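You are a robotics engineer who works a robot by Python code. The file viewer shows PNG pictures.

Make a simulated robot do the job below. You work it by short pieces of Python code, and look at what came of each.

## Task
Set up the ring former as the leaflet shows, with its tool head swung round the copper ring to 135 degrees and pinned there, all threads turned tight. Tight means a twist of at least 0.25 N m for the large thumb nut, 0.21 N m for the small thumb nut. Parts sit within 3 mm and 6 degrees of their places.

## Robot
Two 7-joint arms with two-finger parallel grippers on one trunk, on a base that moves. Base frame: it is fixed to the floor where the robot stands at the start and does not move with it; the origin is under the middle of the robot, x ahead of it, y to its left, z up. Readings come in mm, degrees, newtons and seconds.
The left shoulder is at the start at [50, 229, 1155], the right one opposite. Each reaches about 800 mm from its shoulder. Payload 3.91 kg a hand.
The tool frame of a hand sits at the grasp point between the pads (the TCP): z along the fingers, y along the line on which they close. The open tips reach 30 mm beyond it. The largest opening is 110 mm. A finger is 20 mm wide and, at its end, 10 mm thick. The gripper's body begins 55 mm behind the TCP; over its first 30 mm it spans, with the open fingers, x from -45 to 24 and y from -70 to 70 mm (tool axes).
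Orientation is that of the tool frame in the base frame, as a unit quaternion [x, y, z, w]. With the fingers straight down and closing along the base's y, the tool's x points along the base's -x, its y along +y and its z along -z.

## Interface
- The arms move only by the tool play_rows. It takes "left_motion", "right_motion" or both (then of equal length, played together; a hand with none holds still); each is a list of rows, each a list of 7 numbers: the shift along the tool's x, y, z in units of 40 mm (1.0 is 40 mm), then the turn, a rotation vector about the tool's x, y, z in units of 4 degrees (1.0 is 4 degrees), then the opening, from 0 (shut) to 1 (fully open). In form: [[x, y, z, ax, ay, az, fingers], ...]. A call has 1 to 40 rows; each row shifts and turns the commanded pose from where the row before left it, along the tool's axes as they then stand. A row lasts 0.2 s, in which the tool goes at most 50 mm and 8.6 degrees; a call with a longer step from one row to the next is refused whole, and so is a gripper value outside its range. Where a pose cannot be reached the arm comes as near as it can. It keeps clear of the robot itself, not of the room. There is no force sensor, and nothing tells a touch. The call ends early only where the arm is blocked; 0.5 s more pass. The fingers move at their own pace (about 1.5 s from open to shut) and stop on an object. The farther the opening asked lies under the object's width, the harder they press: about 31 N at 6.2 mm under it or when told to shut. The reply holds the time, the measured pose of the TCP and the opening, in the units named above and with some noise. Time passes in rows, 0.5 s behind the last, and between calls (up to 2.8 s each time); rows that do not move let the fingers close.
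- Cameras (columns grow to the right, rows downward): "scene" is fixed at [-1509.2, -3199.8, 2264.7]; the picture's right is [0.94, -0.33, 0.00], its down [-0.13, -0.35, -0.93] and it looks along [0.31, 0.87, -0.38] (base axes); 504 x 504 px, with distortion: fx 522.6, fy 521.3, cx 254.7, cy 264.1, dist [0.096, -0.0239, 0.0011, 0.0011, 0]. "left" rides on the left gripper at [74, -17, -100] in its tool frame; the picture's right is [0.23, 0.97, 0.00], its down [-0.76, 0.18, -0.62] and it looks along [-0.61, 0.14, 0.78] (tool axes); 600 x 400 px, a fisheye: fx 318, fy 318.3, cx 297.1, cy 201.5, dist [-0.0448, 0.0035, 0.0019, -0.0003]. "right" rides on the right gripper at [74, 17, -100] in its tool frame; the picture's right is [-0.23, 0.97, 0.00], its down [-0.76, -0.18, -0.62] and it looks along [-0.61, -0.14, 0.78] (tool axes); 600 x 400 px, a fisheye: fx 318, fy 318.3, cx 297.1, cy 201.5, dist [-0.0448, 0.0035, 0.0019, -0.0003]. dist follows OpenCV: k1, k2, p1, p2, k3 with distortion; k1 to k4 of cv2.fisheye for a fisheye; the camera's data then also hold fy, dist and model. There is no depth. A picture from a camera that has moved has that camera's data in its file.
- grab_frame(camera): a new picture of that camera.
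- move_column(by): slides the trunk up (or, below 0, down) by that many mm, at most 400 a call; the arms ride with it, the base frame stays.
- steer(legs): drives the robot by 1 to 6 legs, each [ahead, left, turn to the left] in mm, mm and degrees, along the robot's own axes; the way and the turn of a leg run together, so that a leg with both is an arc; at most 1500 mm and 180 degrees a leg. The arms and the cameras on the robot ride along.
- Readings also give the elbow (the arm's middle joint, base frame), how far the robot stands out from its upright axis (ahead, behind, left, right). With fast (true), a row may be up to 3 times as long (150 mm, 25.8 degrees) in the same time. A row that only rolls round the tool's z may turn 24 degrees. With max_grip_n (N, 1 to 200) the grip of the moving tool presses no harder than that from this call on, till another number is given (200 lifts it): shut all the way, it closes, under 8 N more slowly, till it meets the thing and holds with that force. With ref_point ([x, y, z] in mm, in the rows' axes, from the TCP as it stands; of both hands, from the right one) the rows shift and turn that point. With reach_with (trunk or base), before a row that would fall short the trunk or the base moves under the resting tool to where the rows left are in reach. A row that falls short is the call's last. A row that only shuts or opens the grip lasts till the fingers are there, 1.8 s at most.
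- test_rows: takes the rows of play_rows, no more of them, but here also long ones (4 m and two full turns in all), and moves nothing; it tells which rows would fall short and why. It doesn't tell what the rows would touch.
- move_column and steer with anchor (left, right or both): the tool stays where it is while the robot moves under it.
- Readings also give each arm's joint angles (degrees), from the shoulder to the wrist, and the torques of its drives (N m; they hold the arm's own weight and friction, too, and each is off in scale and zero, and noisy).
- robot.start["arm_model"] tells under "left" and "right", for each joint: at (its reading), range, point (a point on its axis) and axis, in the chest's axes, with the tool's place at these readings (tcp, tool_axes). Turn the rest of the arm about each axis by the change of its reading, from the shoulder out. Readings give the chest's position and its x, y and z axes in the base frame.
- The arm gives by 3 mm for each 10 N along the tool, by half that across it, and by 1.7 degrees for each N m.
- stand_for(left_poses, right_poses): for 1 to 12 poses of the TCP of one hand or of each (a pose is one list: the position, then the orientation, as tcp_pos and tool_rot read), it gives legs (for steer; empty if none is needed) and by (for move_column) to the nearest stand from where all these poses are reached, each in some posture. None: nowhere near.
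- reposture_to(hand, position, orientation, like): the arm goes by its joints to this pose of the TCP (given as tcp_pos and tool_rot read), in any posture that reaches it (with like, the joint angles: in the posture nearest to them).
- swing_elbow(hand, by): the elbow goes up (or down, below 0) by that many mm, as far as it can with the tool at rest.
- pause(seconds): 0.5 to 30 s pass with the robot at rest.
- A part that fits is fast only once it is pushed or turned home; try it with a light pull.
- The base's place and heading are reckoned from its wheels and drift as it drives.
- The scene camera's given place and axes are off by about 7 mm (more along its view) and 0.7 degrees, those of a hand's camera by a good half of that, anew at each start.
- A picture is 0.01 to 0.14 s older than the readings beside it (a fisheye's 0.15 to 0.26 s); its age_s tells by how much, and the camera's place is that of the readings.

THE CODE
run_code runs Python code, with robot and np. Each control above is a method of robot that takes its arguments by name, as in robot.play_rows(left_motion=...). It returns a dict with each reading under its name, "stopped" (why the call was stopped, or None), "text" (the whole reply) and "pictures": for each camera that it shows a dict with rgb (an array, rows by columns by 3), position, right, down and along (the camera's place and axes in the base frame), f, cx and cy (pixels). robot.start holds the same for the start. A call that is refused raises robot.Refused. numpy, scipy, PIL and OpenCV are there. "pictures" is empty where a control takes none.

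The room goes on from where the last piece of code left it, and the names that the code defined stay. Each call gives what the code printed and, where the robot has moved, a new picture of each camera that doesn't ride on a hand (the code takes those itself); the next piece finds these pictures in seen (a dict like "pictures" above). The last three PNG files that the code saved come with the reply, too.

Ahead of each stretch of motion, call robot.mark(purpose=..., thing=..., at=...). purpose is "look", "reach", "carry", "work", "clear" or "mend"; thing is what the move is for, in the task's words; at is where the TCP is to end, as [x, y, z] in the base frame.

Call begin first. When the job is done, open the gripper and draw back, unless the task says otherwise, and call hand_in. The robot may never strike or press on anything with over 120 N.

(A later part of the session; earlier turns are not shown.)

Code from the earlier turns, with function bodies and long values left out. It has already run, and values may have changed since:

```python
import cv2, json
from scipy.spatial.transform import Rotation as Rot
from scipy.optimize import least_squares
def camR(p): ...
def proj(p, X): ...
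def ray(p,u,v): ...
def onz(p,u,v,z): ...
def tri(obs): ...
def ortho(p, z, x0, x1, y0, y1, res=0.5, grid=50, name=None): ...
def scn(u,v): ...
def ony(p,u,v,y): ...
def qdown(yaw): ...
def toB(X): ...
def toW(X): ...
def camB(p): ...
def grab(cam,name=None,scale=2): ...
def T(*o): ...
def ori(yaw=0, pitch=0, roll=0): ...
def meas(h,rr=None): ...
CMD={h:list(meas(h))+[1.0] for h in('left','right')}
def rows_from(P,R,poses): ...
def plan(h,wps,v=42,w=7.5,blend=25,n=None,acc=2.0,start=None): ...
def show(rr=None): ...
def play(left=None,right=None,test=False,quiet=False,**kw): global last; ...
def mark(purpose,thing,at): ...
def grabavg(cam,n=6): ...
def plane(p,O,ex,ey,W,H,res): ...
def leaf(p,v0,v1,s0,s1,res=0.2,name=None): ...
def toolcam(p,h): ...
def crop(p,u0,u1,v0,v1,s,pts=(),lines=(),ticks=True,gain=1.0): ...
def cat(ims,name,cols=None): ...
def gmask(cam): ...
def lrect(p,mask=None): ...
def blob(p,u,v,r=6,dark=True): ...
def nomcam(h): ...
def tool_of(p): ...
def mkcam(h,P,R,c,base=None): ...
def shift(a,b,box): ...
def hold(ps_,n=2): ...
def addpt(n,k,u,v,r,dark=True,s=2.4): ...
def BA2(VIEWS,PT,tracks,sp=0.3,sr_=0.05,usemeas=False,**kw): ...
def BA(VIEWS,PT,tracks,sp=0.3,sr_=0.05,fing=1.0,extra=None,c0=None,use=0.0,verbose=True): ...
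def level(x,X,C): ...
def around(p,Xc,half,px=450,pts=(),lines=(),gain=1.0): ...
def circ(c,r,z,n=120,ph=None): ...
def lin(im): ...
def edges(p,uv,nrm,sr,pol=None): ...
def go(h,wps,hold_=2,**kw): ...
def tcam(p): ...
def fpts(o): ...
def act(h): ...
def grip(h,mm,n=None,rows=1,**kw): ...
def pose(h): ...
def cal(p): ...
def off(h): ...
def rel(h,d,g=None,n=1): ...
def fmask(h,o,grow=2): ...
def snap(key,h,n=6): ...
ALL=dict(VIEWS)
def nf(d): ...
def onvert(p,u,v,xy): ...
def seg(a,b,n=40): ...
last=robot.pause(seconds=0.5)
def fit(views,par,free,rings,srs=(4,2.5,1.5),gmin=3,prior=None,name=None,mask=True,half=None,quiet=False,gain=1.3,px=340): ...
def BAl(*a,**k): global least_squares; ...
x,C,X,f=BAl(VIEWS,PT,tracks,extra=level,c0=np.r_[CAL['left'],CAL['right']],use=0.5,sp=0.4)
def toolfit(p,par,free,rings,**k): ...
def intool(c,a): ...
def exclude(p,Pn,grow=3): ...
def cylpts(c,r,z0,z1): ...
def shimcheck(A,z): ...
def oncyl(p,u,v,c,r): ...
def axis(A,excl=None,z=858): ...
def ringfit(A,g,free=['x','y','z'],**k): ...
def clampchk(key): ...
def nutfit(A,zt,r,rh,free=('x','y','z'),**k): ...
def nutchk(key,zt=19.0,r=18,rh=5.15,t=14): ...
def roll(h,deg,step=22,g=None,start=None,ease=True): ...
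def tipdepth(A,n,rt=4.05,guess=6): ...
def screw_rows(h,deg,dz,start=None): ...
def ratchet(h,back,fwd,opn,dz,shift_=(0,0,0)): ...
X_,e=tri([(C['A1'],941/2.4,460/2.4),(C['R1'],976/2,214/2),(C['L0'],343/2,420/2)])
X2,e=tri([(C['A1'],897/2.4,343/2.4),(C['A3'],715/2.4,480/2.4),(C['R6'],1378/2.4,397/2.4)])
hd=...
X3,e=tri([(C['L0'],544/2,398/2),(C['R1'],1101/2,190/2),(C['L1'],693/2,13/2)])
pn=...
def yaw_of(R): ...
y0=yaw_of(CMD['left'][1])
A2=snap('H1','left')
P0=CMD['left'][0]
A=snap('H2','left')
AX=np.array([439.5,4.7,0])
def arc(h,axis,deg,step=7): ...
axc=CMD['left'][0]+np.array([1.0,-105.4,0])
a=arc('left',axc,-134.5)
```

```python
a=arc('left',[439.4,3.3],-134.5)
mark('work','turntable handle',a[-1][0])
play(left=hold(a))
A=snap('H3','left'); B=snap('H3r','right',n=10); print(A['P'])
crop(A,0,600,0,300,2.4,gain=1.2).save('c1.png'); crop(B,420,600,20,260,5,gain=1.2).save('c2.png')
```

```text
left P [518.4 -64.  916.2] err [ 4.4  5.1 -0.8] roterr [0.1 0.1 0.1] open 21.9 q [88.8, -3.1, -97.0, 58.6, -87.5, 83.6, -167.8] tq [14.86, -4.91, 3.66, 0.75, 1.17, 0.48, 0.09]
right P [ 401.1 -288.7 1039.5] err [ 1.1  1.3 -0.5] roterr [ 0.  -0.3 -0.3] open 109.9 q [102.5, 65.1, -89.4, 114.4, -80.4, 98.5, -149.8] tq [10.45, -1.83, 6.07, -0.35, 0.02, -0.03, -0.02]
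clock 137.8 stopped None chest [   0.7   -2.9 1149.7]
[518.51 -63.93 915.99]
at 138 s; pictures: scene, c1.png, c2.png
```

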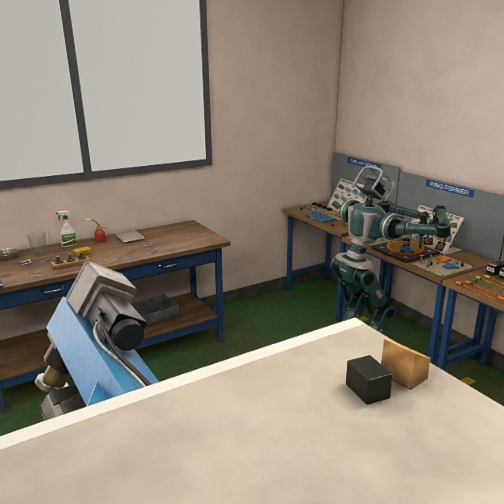

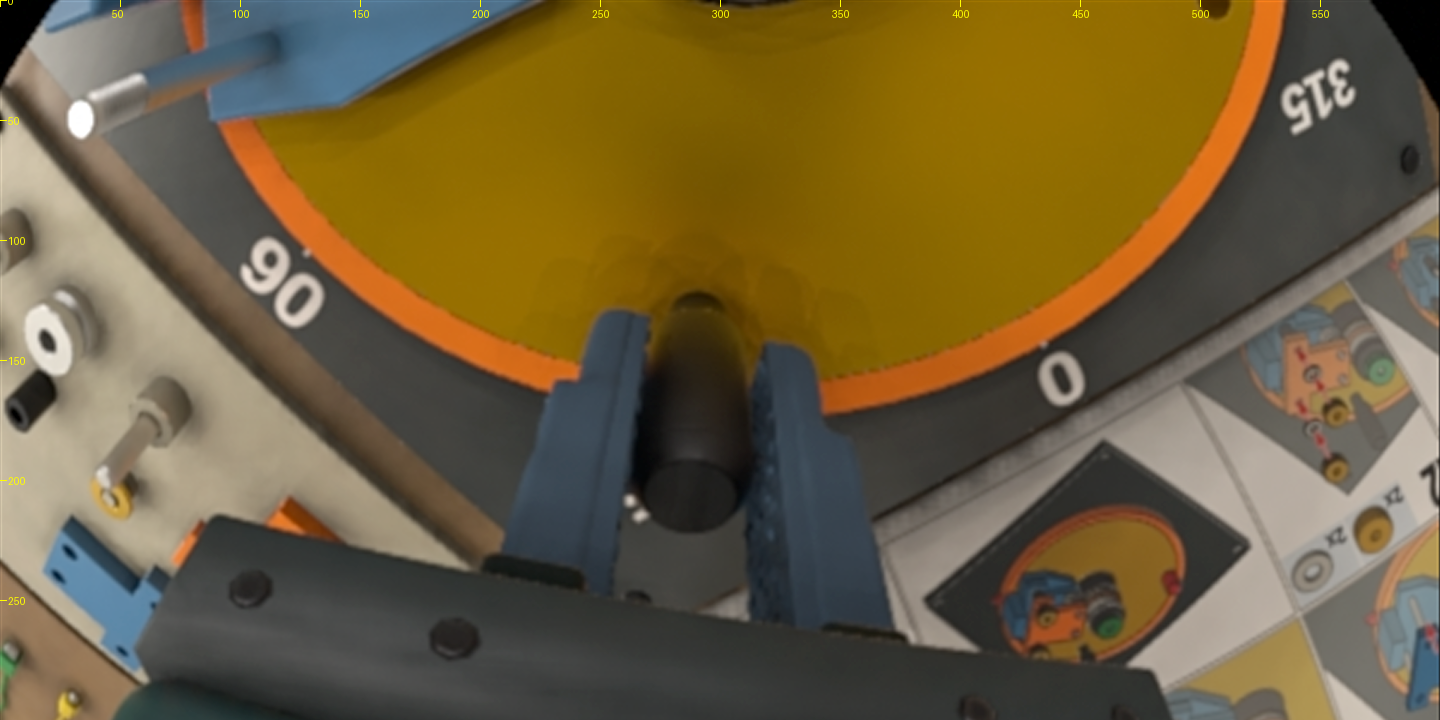

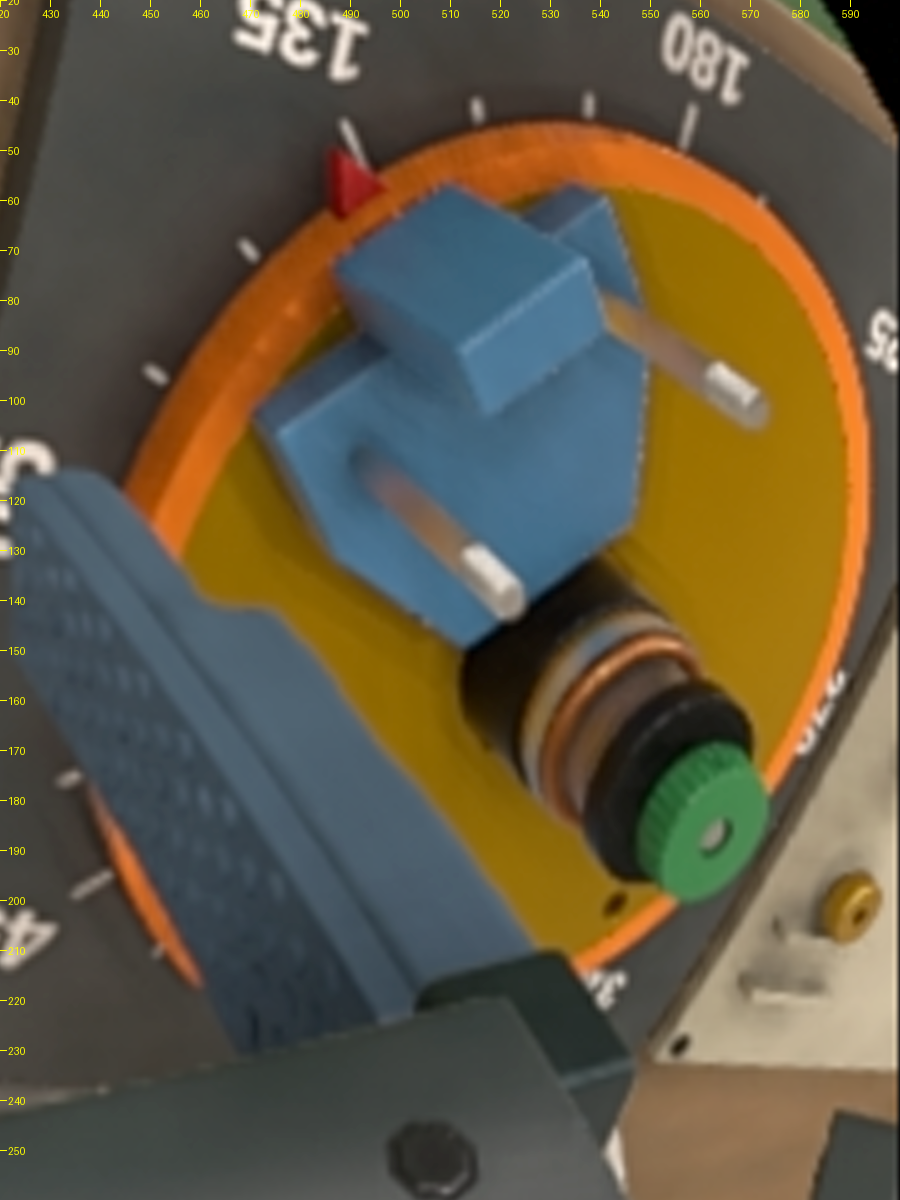

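```python
def pol(P): d=np.asarray(P)[:2]-AX[:2]; return round(float(np.hypot(*d)),2), round(float(np.degrees(np.arctan2(d[1],d[0]))),2)
print('start', pol(X['stL']), pol(onz(C['A1'],129.6,106.8,933.5)), pol(X['hole']), 'base', [pol(X[k]) for k in('b_fr','b_fl','b_nr','b_nl')])
def tablestate(A,B):
    u,v=blob(B,*proj(B,HOLEG),3); print('hole R',pol(onz(B,u,v,858.2)),(u,v))
    u,v=blob(B,*proj(B,X['tl_fr']),3.5); print(' ref tl_fr',np.array([u,v])-proj(B,X['tl_fr']))
HOLEG=onz(B,543,200.5,858.2); tablestate(A,B)
u,v=blob(A,81/2.4,118/2.4,9,dark=False); print('stud by left',pol(onz(A,u,v,933.5)))
u,v=blob(A,1410/2.4,159/2.4,7); print('b_fl by left',onz(A,u,v,839.8),X['b_fl'])
print('studs by right',pol(onz(B,571,103.2,933.5)),pol(onz(B,522,141.3,933.5)), 'nut',onz(B,562.2,186,933.5))
print('pointer',[pol(onz(B,486.5,49.5,z)) for z in(842,850,858)],'tick',pol(onz(B,489,44,839)),pol(onz(B,493,53,839)), pol(onz(B,558.5,41,839)))
```

```text
start (103.01, 20.8) (103.33, -19.49) (112.18, -179.42) base [(226.23, -44.25), (226.32, 45.61), (225.16, -134.17), (224.77, 135.49)]
hole R (109.52, 49.07) (np.float64(543.0332400479753), np.float64(200.6858758352847))
 ref tl_fr [-0.02 -0.59]
stud by left (102.45, -110.71)
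b_fl by left [598.29 166.26 839.8 ] [597.84 166.42 839.78]
studs by right (105.36, -150.1) (105.95, -110.81) nut [438.02   3.41 933.5 ]
pointer [(146.41, -132.03), (150.72, -130.79), (155.11, -129.62)] tick (148.81, -134.89) (137.07, -134.97) (149.75, -179.63)
at 138 s; pictures: none, as the robot has not moved
```

```python
tg=np.array([-0.679,-0.734,0])
play(left=hold(rel('left',tg*5.6,n=3),2))
def tabang(key):
    A=snap(key,'left'); B=snap(key+'r','right',n=10)
    u,v=blob(A,*proj(A,X['b_fl']),7); dl=X['b_fl']-onz(A,u,v,839.8)
    gs=[onz(A,*blob(A,81/2.4+du,118/2.4,9,dark=False),933.5) for du in(0,)]
    print('stud by left',pol(gs[0]),pol(gs[0]+dl),'shift',dl,'head',pol(gs[0])[1]-20.15, 'TCP',pol(A['P']))
    u,v=blob(B,*proj(B,HOLEG),3.5); print('hole R',pol(onz(B,u,v,858.2)),'head',pol(onz(B,u,v,858.2))[1]-180)
    cat([crop(A,0,130,0,130,5,gain=1.2),crop(B,470,600,30,160,5,gain=1.2)],'c1.png'); return A,B
A,B=tabang('H4')
```

```text
left P [514.  -67.6 917. ] err [ 3.7  5.6 -0. ] roterr [ 0.1 -0.1 -0.2] open 21.7 q [88.7, -3.6, -97.0, 58.9, -87.6, 83.6, -167.2] tq [16.01, -5.57, 3.88, 0.9, 1.38, 0.04, 0.43]
right P [ 401.1 -288.5 1039.6] err [ 1.1  1.5 -0.4] roterr [ 0.  -0.3 -0.3] open 109.9 q [102.5, 65.1, -89.4, 114.4, -80.4, 98.5, -149.8] tq [10.18, -1.78, 5.87, -0.16, 0.02, -0.04, -0.04]
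clock 138.9 stopped None chest [   0.7   -2.7 1149.8]
stud by left (103.06, -113.79) (102.96, -112.97) shift [ 1.39 -0.49 -0.02] head -133.94 TCP (103.97, -44.08)
hole R (109.6, 45.91) head -134.09
at 139 s; pictures: scene, c1.png
```

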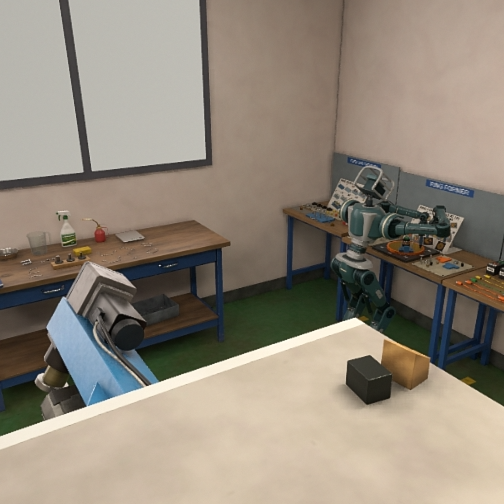

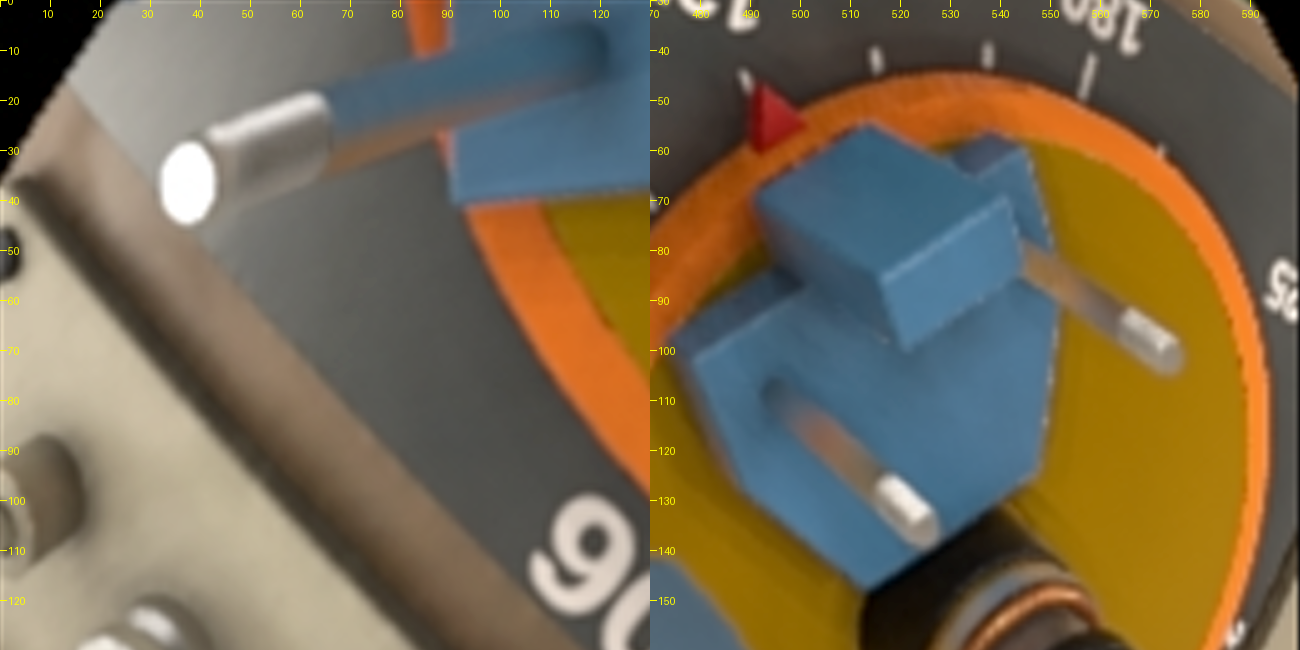

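```python
def gray(p): return cv2.cvtColor(p['rgb'],cv2.COLOR_RGB2GRAY)
def register(p,Xs,uvs,rot=False):
    def mk(x):
        q=dict(p); q['position']=p['position']+x[:3]; q['P']=p['P']+x[:3]
        Rr=Rot.from_rotvec(x[3:],degrees=True).as_matrix()
        q['right'],q['down'],q['along']=camR(p)@Rr.T; return q
    s=least_squares(lambda x:np.r_[((proj(mk(x),Xs)-uvs)/0.25).ravel(),x[:3]/0.8,x[3:]/0.06],np.zeros(6),loss='soft_l1')
    print('reg',s.x,'res',np.abs(proj(mk(s.x),Xs)-uvs).mean().round(2)); return mk(s.x)
def reg_by(ref,p,pix,win=15):
    p0=np.array([q[:2] for q in pix],np.float32); Xs=np.array([onz(ref,*q) for q in pix])
    g=proj(p,Xs).astype(np.float32)
    p1,st,_=cv2.calcOpticalFlowPyrLK(gray(ref),gray(p),p0,g.copy(),winSize=(win,win),maxLevel=0,flags=cv2.OPTFLOW_USE_INITIAL_FLOW)
    return register(p,Xs,p1)
RPIX=[(478,27,839),(560,31,839),(418,207,839),(385,226,839),(342,215,828),(556,229,828),(282,137,837),(330,157,837),(346,46,844),(184,80,840),(157,199,828),(590,202,842)]
Bq=reg_by(C['R6'],B,RPIX)
u,v=blob(Bq,*proj(Bq,HOLEG),3.5); print('hole',pol(onz(Bq,u,v,858.2)),pol(onz(Bq,u,v,857)))
cat([crop(Bq,510,535,122,147,24,lines=[circ(AX+103.2*np.array([np.cos(a_),np.sin(a_),0]),3.2,933.5) for a_ in np.radians([-114.18,-154.48])]),
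     crop(Bq,558,583,86,111,24,lines=[circ(AX+103.2*np.array([np.cos(a_),np.sin(a_),0]),3.2,933.5) for a_ in np.radians([-114.18,-154.48])]),
     crop(Bq,528,553,190,215,24,lines=[circ(AX+112.2*np.array([np.cos(a_),np.sin(a_),0]),5,858.2) for a_ in np.radians([45.6])]),
     crop(A,25,50,25,50,24,lines=[circ(AX+103.2*np.array([np.cos(a_),np.sin(a_),0]),3.2,933.5) for a_ in np.radians([-114.18,-154.48])])],'c1.png',2)
crop(A,400,600,0,200,5,pts=[X['b_fl'],AX+[149*np.cos(0.0117),149*np.sin(0.0117),839]],lines=[circ(AX+112.2*np.array([np.cos(a_),np.sin(a_),0]),5,858.2) for a_ in np.radians([45.6])],gain=1.4).save('c2.png')
```

```text
reg [-0.01  0.18  0.62  0.04  0.01 -0.05] res 0.13
hole (111.19, 46.07) (112.94, 46.36)
at 139 s; pictures: c1.png, c2.png
```

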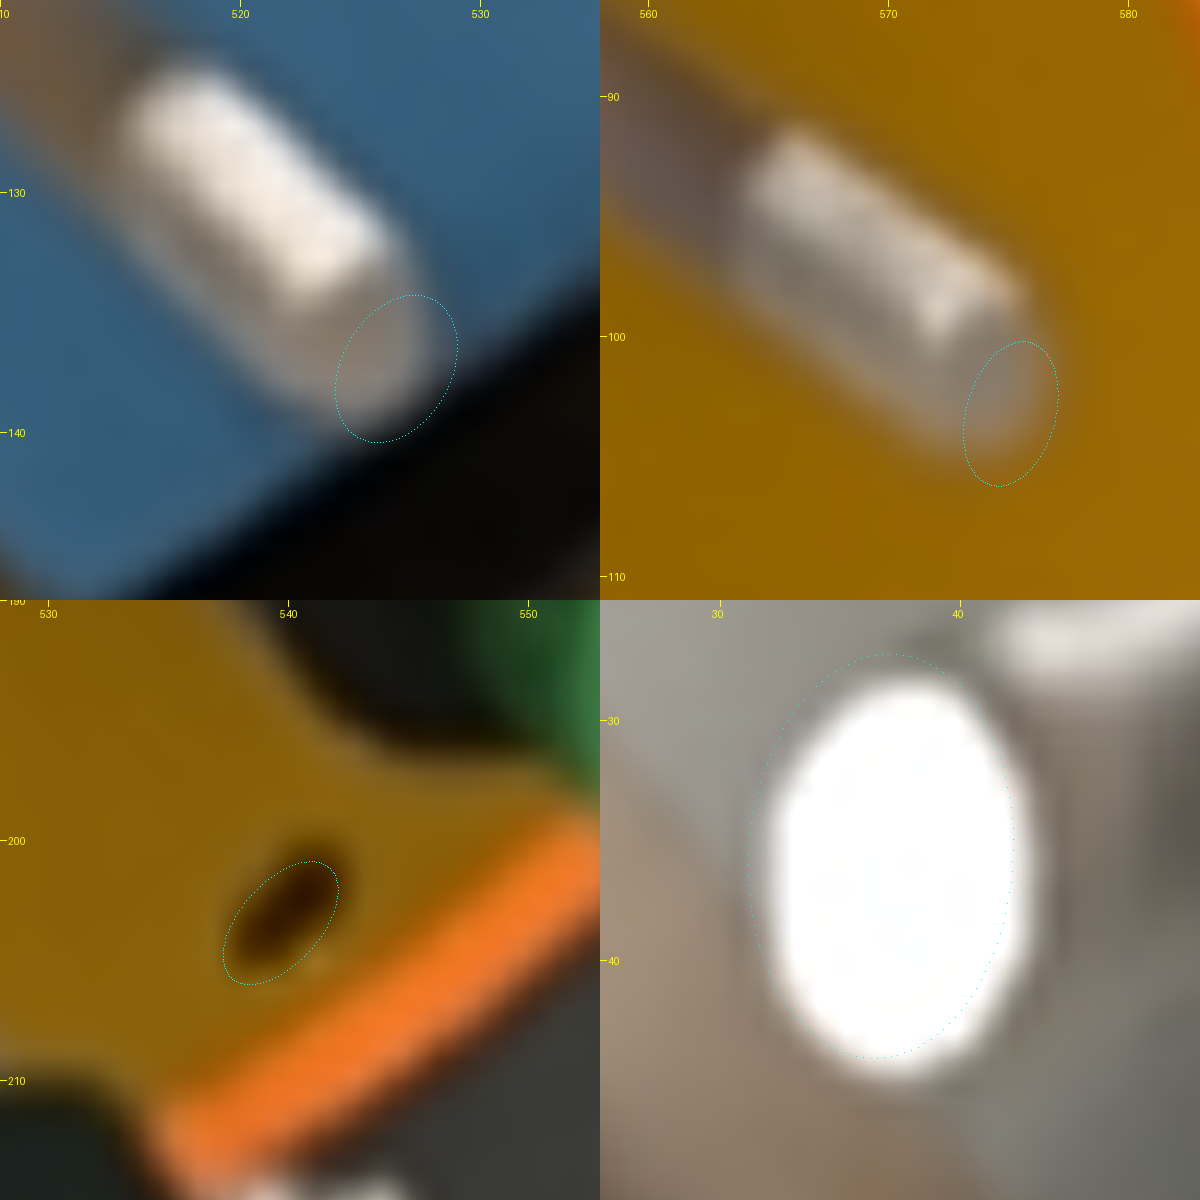

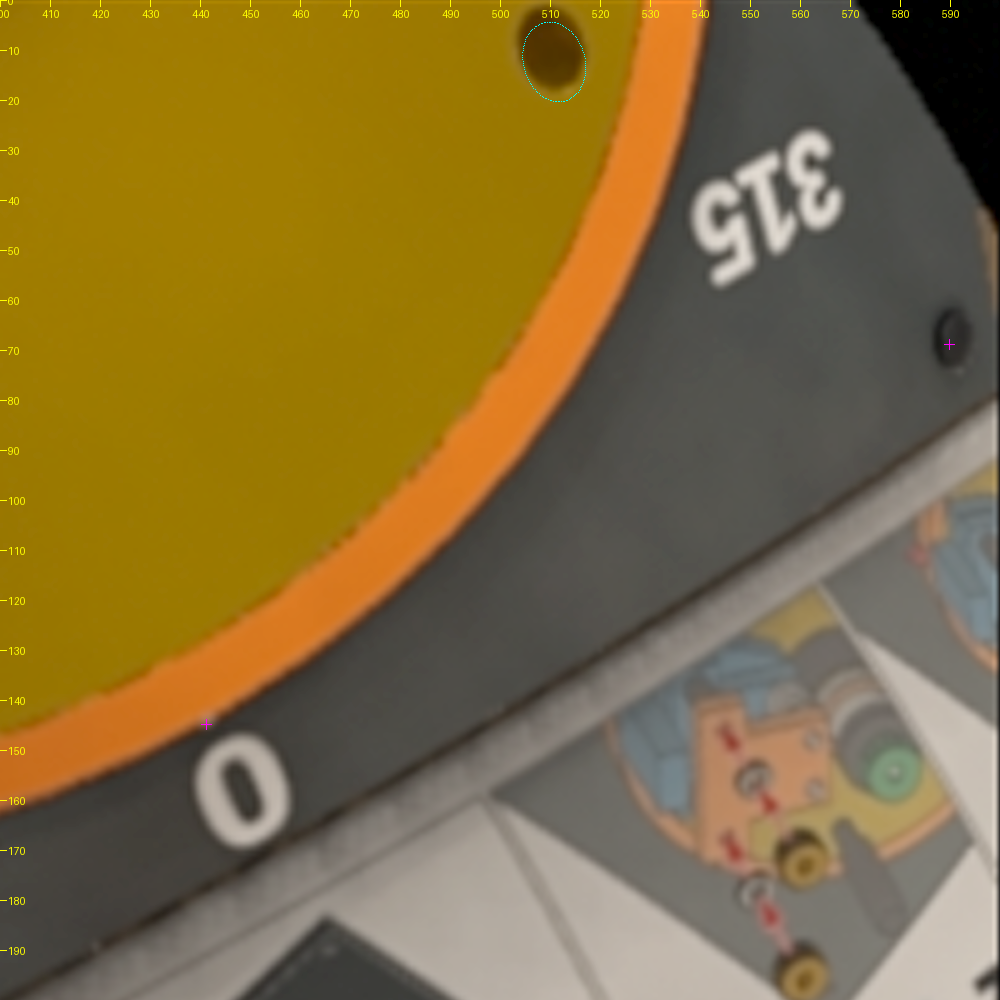

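```python
P,R,g=CMD['left']
play(left=hold([(P+np.array([-0.70,-0.71,0])*1.0,Rot.from_euler('z',-0.8,degrees=True).as_matrix()@R,g)],2))
A,B=tabang('H5')
Bq=reg_by(C['R6'],B,RPIX)
u,v=blob(Bq,*proj(Bq,AX+[78.5,80,858.2]),3.5); print('hole',pol(onz(Bq,u,v,858.2)),pol(onz(Bq,u,v,857)))
crop(A,480,600,0,100,8,pts=[X['b_fl']],lines=[circ(AX+112.2*np.array([np.cos(a_),np.sin(a_),0]),5,858.2) for a_ in np.radians([45.6])],gain=1.4).save('c2.png')
```

```text
left P [513.8 -69.  917.3] err [4.2 4.9 0.3] roterr [ 0.3 -0.  -0.2] open 21.7 q [88.8, -3.7, -97.0, 59.0, -87.6, 83.6, -167.9] tq [15.62, -5.66, 4.74, 0.79, 1.32, 0.09, 0.26]
right P [ 401.1 -288.5 1039.6] err [ 1.1  1.5 -0.4] roterr [ 0.  -0.3 -0.3] open 109.9 q [102.5, 65.1, -89.4, 114.4, -80.4, 98.5, -149.8] tq [10.2, -1.56, 5.87, -0.31, 0.02, -0.03, -0.06]
clock 139.6 stopped None chest [   0.7   -2.7 1149.7]
stud by left (103.34, -114.63) (105.0, -114.33) shift [-0.2  -1.74 -0.02] head -134.78 TCP (104.17, -44.72)
hole R (109.8, 44.96) head -135.04
reg [-0.02  0.21  0.63  0.03  0.   -0.05] res 0.15
hole (111.35, 45.13) (113.09, 45.42)
at 140 s; pictures: scene, c1.png, c2.png
```

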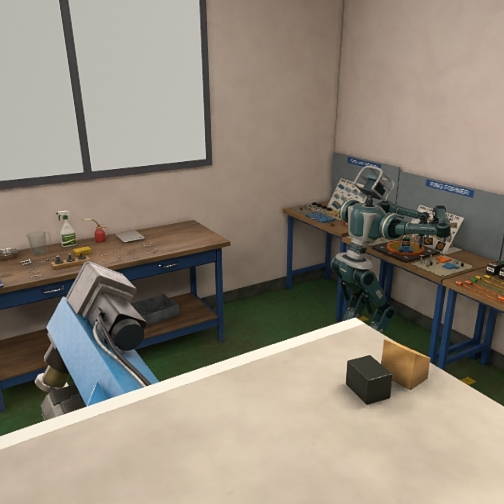

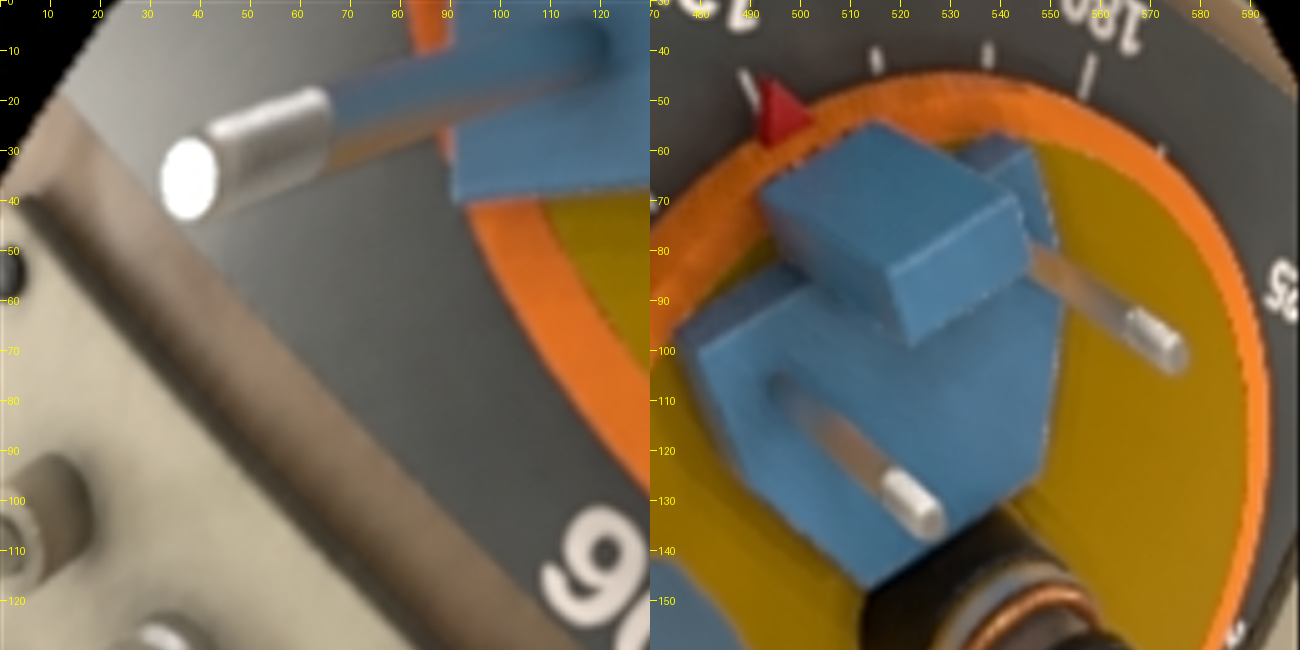

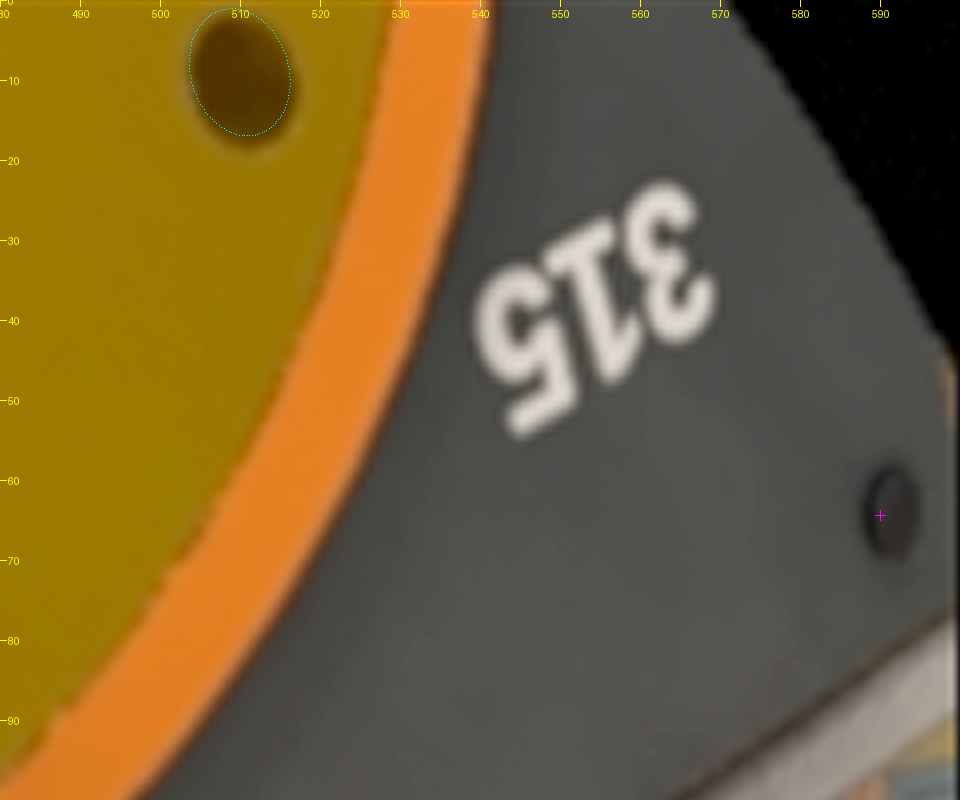

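```python
P,R,g=CMD['left']
mark('clear','turntable handle',P+[3,3,55])
play(left=[(P+[2.5,2.5,0],R,g),(P+[3,3,0],R,38/110),(P+[3,3,0],R,38/110)],quiet=True)
y0=yaw_of(R); P=CMD['left'][0]
mark('reach','red pin',[441.7,269.6,890])
go('left',[(P+[0,0,58],ori(y0+15),42),([510,40,985],ori(20),42),([503,150,975],ori(88),42)],w=8.3,blend=22)
A=snap('P1','left',n=12); B=snap('P1r','right',n=10)
Bq=reg_by(C['R6'],B,RPIX)
u,v=blob(Bq,*proj(Bq,AX+[78.5,80,858.2]),3.5); print('hole',pol(onz(Bq,u,v,858.2)),pol(onz(Bq,u,v,857)))
HP=AX+112.2*np.array([np.cos(np.radians(45.6)),np.sin(np.radians(45.6)),0])
crop(A,0,600,0,300,2.4).save('c1.png')
cat([around(A,HP+[0,0,858],12,600,gain=1.8),around(A,HP+[0,0,858],12,600,gain=1.8,lines=[circ(HP,5,858.2),circ(HP,5,839)])],'c2.png')
```

```text
left P [502.7 153.9 975.3] err [-0.3  3.9  0.3] roterr [ 0.1 -0.3  0.1] open 42.4 q [97.7, 34.8, -98.9, 90.6, -84.0, 85.5, -36.8] tq [16.44, -1.94, 4.75, -1.15, -0.08, 0.06, -0.07]
right P [ 400.7 -288.9 1039.7] err [ 0.7  1.1 -0.3] roterr [ 0.  -0.3 -0.3] open 109.9 q [102.0, 65.3, -89.9, 114.7, -81.0, 97.7, -149.8] tq [10.2, -1.74, 6.08, -0.43, 0.05, -0.02, -0.06]
clock 144.8 stopped None chest [   0.1   -3.3 1154. ]
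reg [-0.05  0.27  0.74  0.04  0.   -0.04] res 0.11
hole (111.14, 45.24) (112.88, 45.53)
at 145 s; pictures: scene, c1.png, c2.png
```

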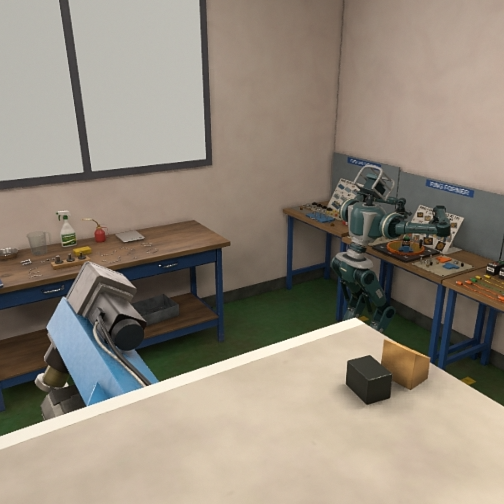

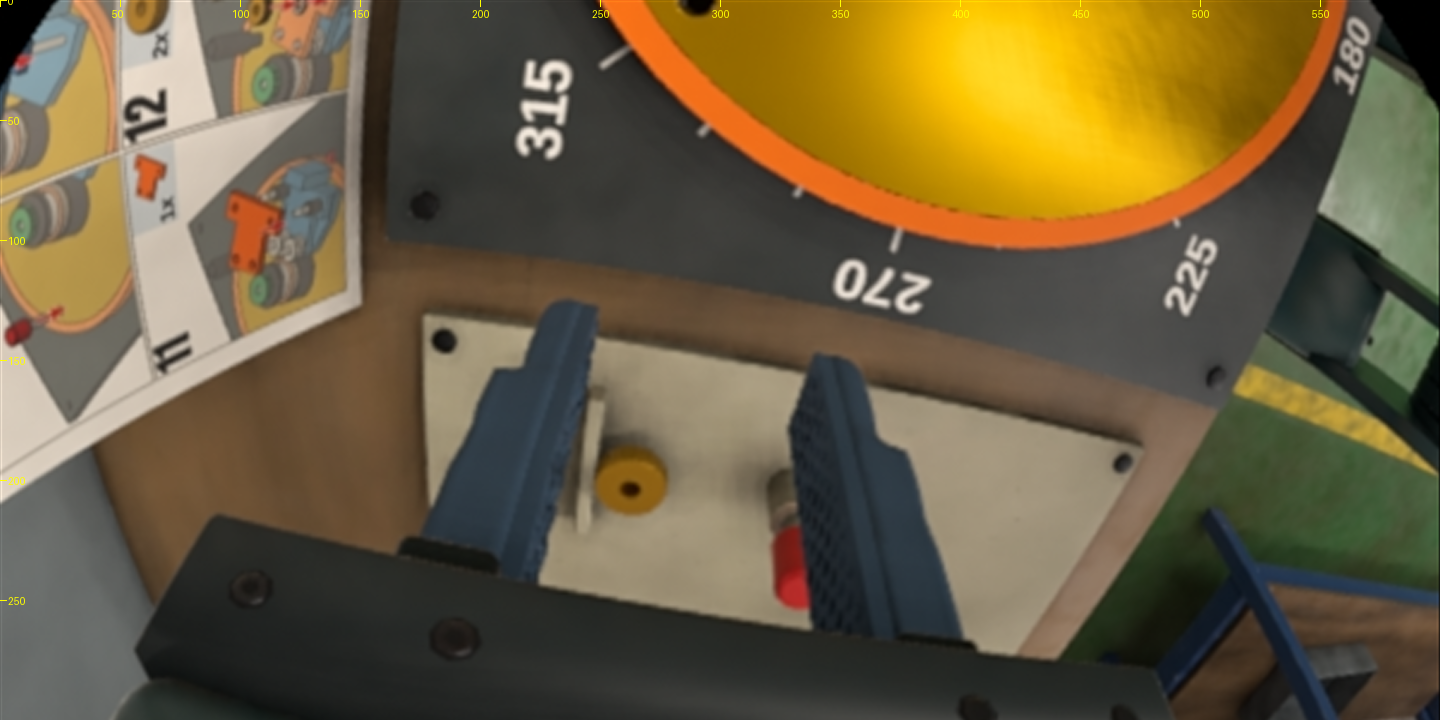

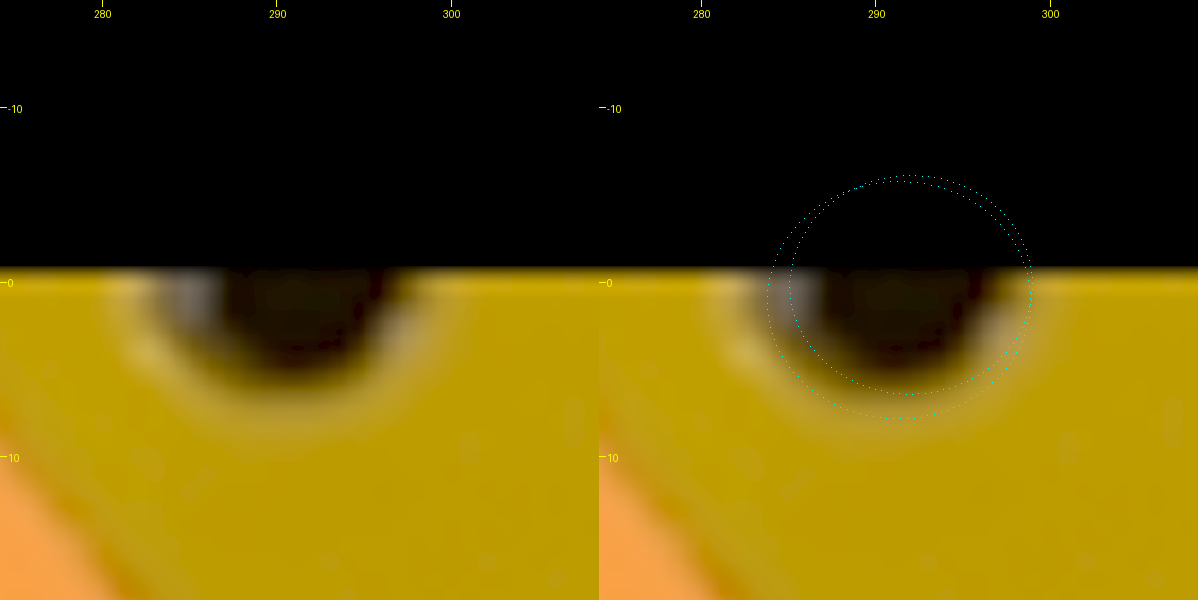

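```python
hq=fit([A],dict(x=HP[0]+0.8,y=HP[1]-0.4,r=4.6,z=857),['x','y','r'],[dict(r='r',z='z',pol=[1,1,0])],gmin=2,mask=False,srs=(2,1.5))
go('left',[([447,255,955],ori(88),40),([441.7,266.6,930],ori(88),40)],blend=15)
A=snap('P2','left'); print(A['P'])
pn=fit([C['L0'],C['R1'],C['L1'],cal(ALL['M1']),A],dict(x=441.7,y=269.6,z=886,zb=859,r=10.6),['x','y','z','r','zb'],[dict(r='r',z='z',side='far'),dict(r='r',z='zb',side='near',views=[0,1,4],pol=[-0.3,1,1])],px=340,half=45)
p1=fit([A],pn,['x','y'],[dict(r='r',z='z',side='far'),dict(r='r',z='zb',side='near',pol=[-0.3,1,1])],px=700,half=35,name='c1.png')
```

```text
{'x': 519.0, 'y': 84.14, 'r': 4.93, 'z': 857.0} n 34 med 0.06
left P [440.1 268.7 928.8] err [-1.6  2.1 -1.2] roterr [ 0.1 -0.2 -0. ] open 40.5 q [95.9, 58.1, -103.7, 107.5, -89.9, 80.8, -42.8] tq [13.04, -1.64, 4.65, -1.58, -0.06, 0.12, -0.06]
right P [ 400.6 -288.9 1039.7] err [ 0.6  1.1 -0.3] roterr [ 0.  -0.3 -0.3] open 109.9 q [102.1, 65.2, -89.8, 114.6, -80.9, 97.8, -149.8] tq [10.1, -2.13, 5.85, 0.0, 0.04, -0.02, -0.06]
clock 146.6 stopped None chest [  -0.1   -2.6 1154.5]
[439.63 268.79 928.6 ]
{'x': 441.06, 'y': 269.06, 'z': 887.34, 'zb': 865.86, 'r': 10.82} n 327 med 0.23
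{'x': 440.95, 'y': 269.04, 'z': 887.34, 'zb': 865.86, 'r': 10.82} n 89 med 0.14
at 147 s; pictures: scene, c1.png
```

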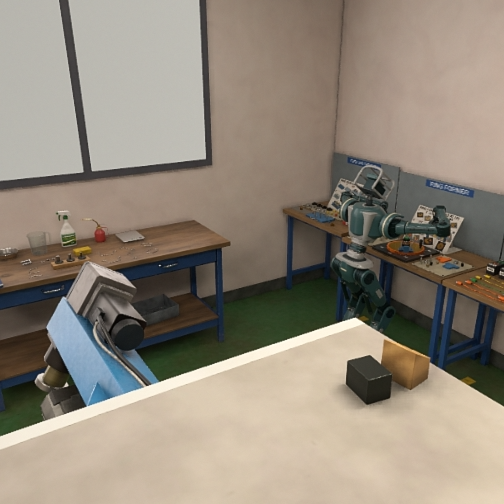

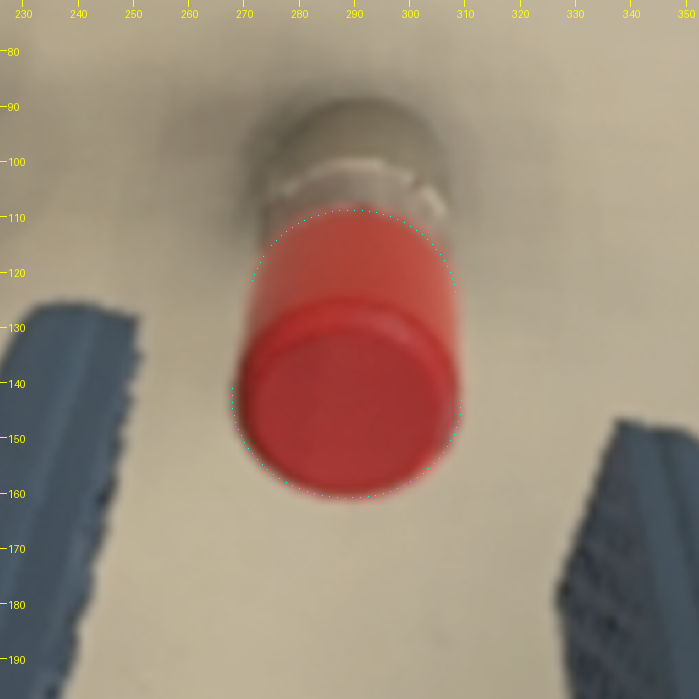

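```python
d=np.array([p1['x'],p1['y'],899])-A['P']
go('left',[(CMD['left'][0]+d,None,34)],v=14,hold_=1,quiet=True)
A=snap('P3','left'); PR=[dict(r='r',z='z',side='far'),dict(r='r',z='zb',side='near',pol=[-0.3,1,1])]
p2=fit([A],pn,['x','y'],PR); d=np.array([p2['x'],p2['y'],0])-A['P']*[1,1,0]; print(A['P'],d)
d=d*(np.linalg.norm(d)>0.9)*0.8
a=(rel('left',d) if d.any() else []); a+=[(CMD['left'][0]+d,CMD['left'][1],0.0)]
play(left=a,quiet=True); print(last['left_opening'])
A=snap('P4','left')
mark('carry','red pin',[519,84.3,891])
go('left',[(CMD['left'][0]+[0,0,42],None)],v=12,acc=1.5,hold_=1)
A2=snap('P5','left'); B=snap('P5r','right')
cat([crop(A,230,350,70,230,4.5),crop(A2,230,350,70,230,4.5)],'c1.png')
```

```text
{'x': 442.87, 'y': 268.66, 'z': 887.34, 'zb': 865.86, 'r': 10.82} n 90 med 0.28
[441.95 268.82 899.17] [ 0.92 -0.16  0.  ]
20.6
left P [444.6 268.2 940.7] err [ 0.8  1.5 -1.7] roterr [ 0.2 -0.   0.1] open 20.6 q [96.2, 57.8, -101.9, 106.9, -88.9, 82.8, -43.2] tq [13.96, -2.19, 4.49, -1.84, -0.06, 0.12, -0.12]
right P [ 400.7 -288.8 1039.6] err [ 0.7  1.2 -0.4] roterr [ 0.  -0.3 -0.3] open 109.9 q [102.1, 65.2, -89.8, 114.6, -80.9, 97.8, -149.8] tq [10.38, -1.68, 5.96, -0.29, 0.02, -0.03, -0.07]
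clock 150.2 stopped None chest [   0.    -2.7 1154.5]
at 150 s; pictures: scene, c1.png
```

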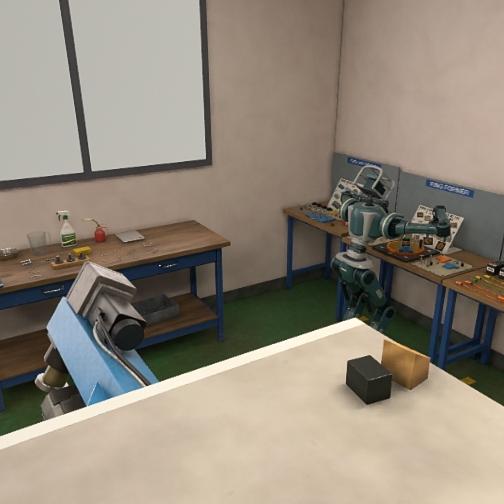

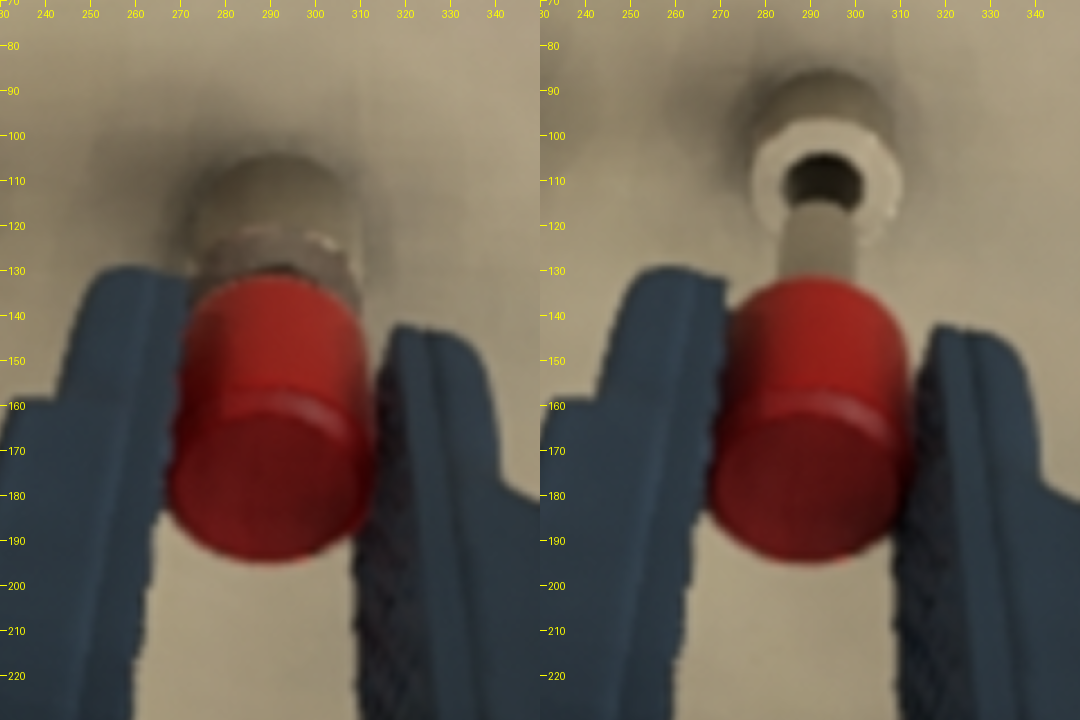

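```python
A=A2
p3=fit([A],dict(x=A['P'][0],y=A['P'][1],z=A['P'][2]-11.7,zb=A['P'][2]-33.3,r=10.6,ax=0,ay=0),['x','y','zb','r'],PR); print(intool(A,p3), A['P'][2]-p3['zb'])
sh=fit([A],dict(x=p3['x'],y=p3['y'],z=A['P'][2]-66,r=4.2),['z','r'],[dict(r='r',z='z',side='near')],gmin=1.5,srs=(4,2,1.5),px=500,half=10,name='c2.png'); print('tip tool z',A['P'][2]-sh['z'])
hol=fit([A],dict(x=441.5,y=269,z=848,r=5.3,R=10),['x','y','z','r','R'],[dict(r='r',z='z',side='near',pol=[1,1,1]),dict(r='R',z='z',side='near',pol=[-1,-1,-1])],srs=(4,2,1.5))
HOLE=np.array([518.9,84.3,858])
tz=A['P'][2]-sh['z']
tgt=HOLE+[0,0,6+tz]-np.array([0.5,2.2,-1.0])
P0=CMD['left'][0]
go('left',[(P0+[10,-30,15],ori(80)),(tgt+[-4,14,22],ori(48)),(tgt,ori(45))],blend=15,v=35)
A=snap('P6','left'); B=snap('P6r','right',n=10); Bq=reg_by(C['R6'],B,RPIX[:-1])
cat([crop(A,230,350,70,230,4.5),around(Bq,HOLE+[0,0,15],30,720,gain=1.3)],'c1.png')
```

```text
{'x': 444.41, 'y': 268.47, 'z': 929.78, 'zb': 907.2, 'r': 10.79, 'ax': 0.0, 'ay': 0.0} n 57 med 0.05
(array([-0.58, -0.05, 11.7 ]), array([-0.,  0., -1.])) 34.279305322485925
{'x': 444.41, 'y': 268.47, 'z': 871.9, 'r': 4.8} n 41 med 0.13
tip tool z 69.58145835747257
{'x': 443.37, 'y': 271.58, 'z': 849.05, 'r': 6.03, 'R': 11.48} n 87 med 0.06
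left P [516.1  84.3 934.8] err [-2.3  2.2  0.2] roterr [ 0.4 -0.1  0.5] open 20.6 q [92.6, 22.7, -99.1, 81.7, -86.6, 82.5, -76.0] tq [17.47, -1.98, 4.37, -1.6, -0.11, -0.02, -0.01]
right P [ 400.6 -288.8 1039.7] err [ 0.6  1.2 -0.3] roterr [ 0.  -0.3 -0.3] open 109.9 q [102.2, 65.2, -89.8, 114.6, -80.8, 98.0, -149.8] tq [9.95, -1.25, 5.86, -0.55, 0.05, -0.02, -0.08]
clock 152.4 stopped None chest [   0.3   -4.  1153.1]
reg [ 0.03  0.13  0.62  0.05  0.   -0.04] res 1.19
at 152 s; pictures: scene, c2.png, c1.png
```

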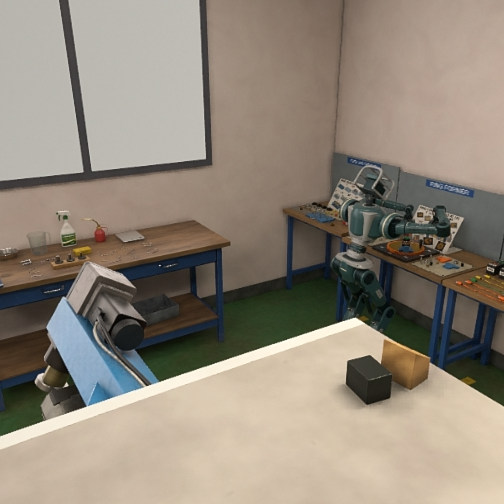

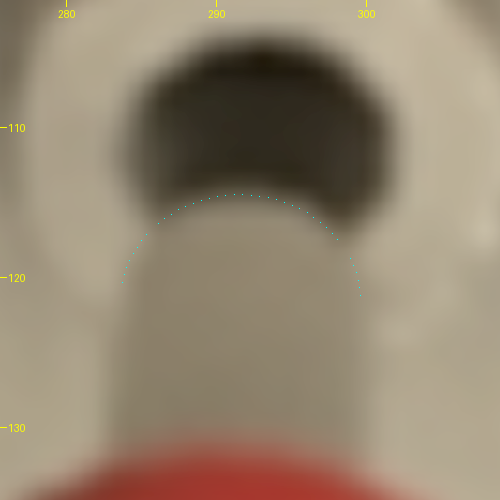

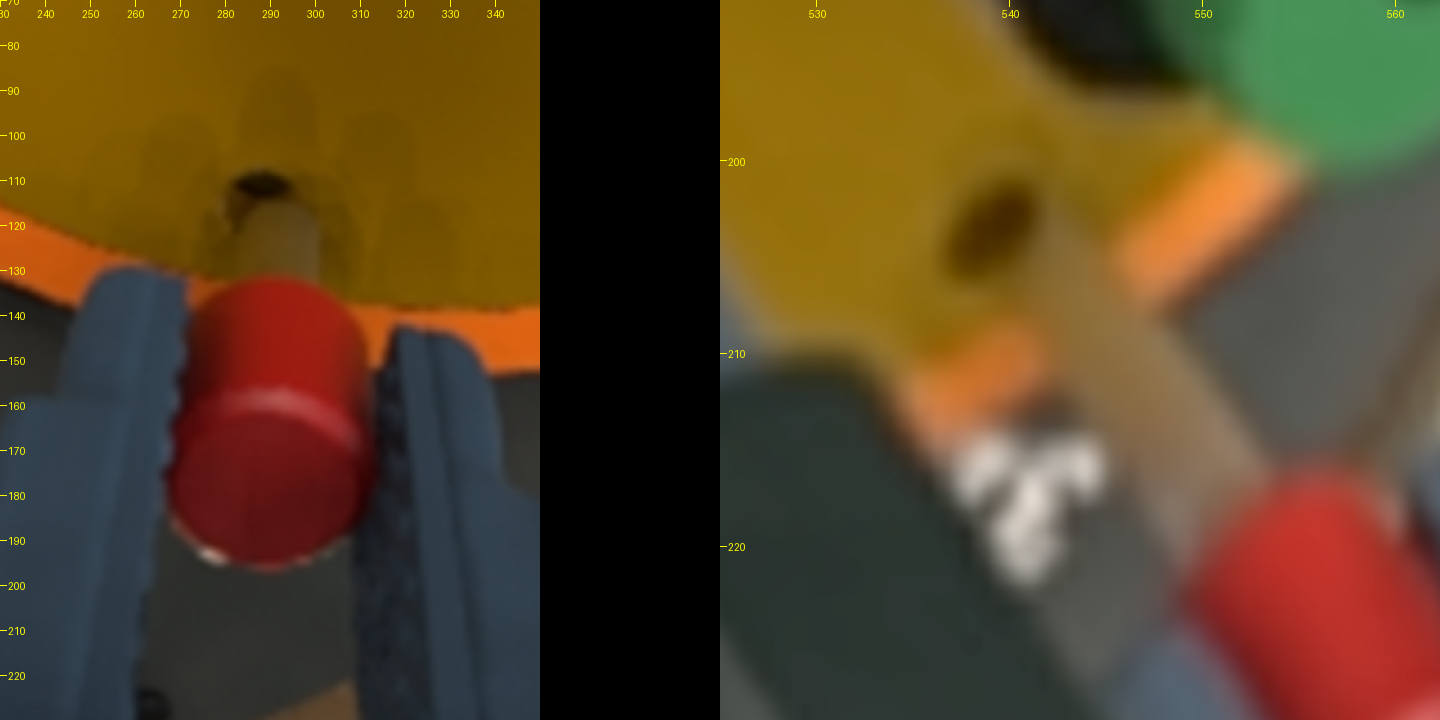

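```python
tipw=A['P']+A['R']@np.array([-0.58,0,69.6]); print('tip',tipw)
hq=fit([A],dict(x=518.9,y=84.3,r=5.1,z=857.3),['x','y'],[dict(r='r',z='z',side='near',pol=[1,1,0],sel=lambda ph,p:np.cos(ph-np.radians(225))>0.45)],gmin=2,srs=(3,2,1.5),px=500,half=10)
cat(hq['ims']+[crop(Bq,530,560,195,225,16,lines=[circ(tipw,4.9,tipw[2]),circ(tipw,4.9,tipw[2]+20),circ(HOLE,5.1,858)],gain=1.3)],'c1.png')
d=np.array([hq['x'],hq['y'],0])*0.6+HOLE*[.4,.4,0]-tipw*[1,1,0]; print(d)
P0=CMD['left'][0]; R_=CMD['left'][1]
play(left=hold([(P0+d*f_+[0,0,-z],R_,0) for f_,z in((0.6,1),(1,3))],1))
A=snap('P7','left'); tipw=A['P']+A['R']@np.array([-0.58,0,69.6]); print('tip',tipw)
hq=fit([A],dict(x=518.9,y=84.3,r=5.1,z=857.3),['x','y'],[dict(r='r',z='z',side='near',pol=[1,1,0],sel=lambda ph,p:np.cos(ph-np.radians(225))>0.45)],gmin=2,srs=(3,2,1.5),px=500,half=10)
crop(A,265,315,95,145,14,gain=1.3).save('c2.png')
```

```text
tip [516.55  85.87 864.8 ]
{'x': 518.09, 'y': 83.81, 'r': 5.1, 'z': 857.3} n 34 med 0.05
[ 1.86 -1.86  0.  ]
left P [518.7  81.4 931.5] err [-1.6  1.2 -0.1] roterr [ 0.1 -0.1  0.5] open 20.6 q [92.2, 22.1, -99.1, 80.7, -86.8, 82.3, -76.2] tq [17.43, -1.13, 4.67, -1.61, -0.2, -0.01, 0.01]
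right P [ 400.7 -288.9 1039.6] err [ 0.7  1.1 -0.4] roterr [ 0.  -0.3 -0.3] open 109.9 q [102.2, 65.2, -89.8, 114.6, -80.8, 98.0, -149.8] tq [10.03, -1.63, 6.22, -0.45, 0.07, -0.03, -0.04]
clock 153.1 stopped None chest [   0.2   -4.1 1153.1]
tip [518.63  82.96 861.82]
{'x': 518.23, 'y': 81.81, 'r': 5.1, 'z': 857.3} n 34 med 0.15
at 153 s; pictures: scene, c1.png, c2.png
```

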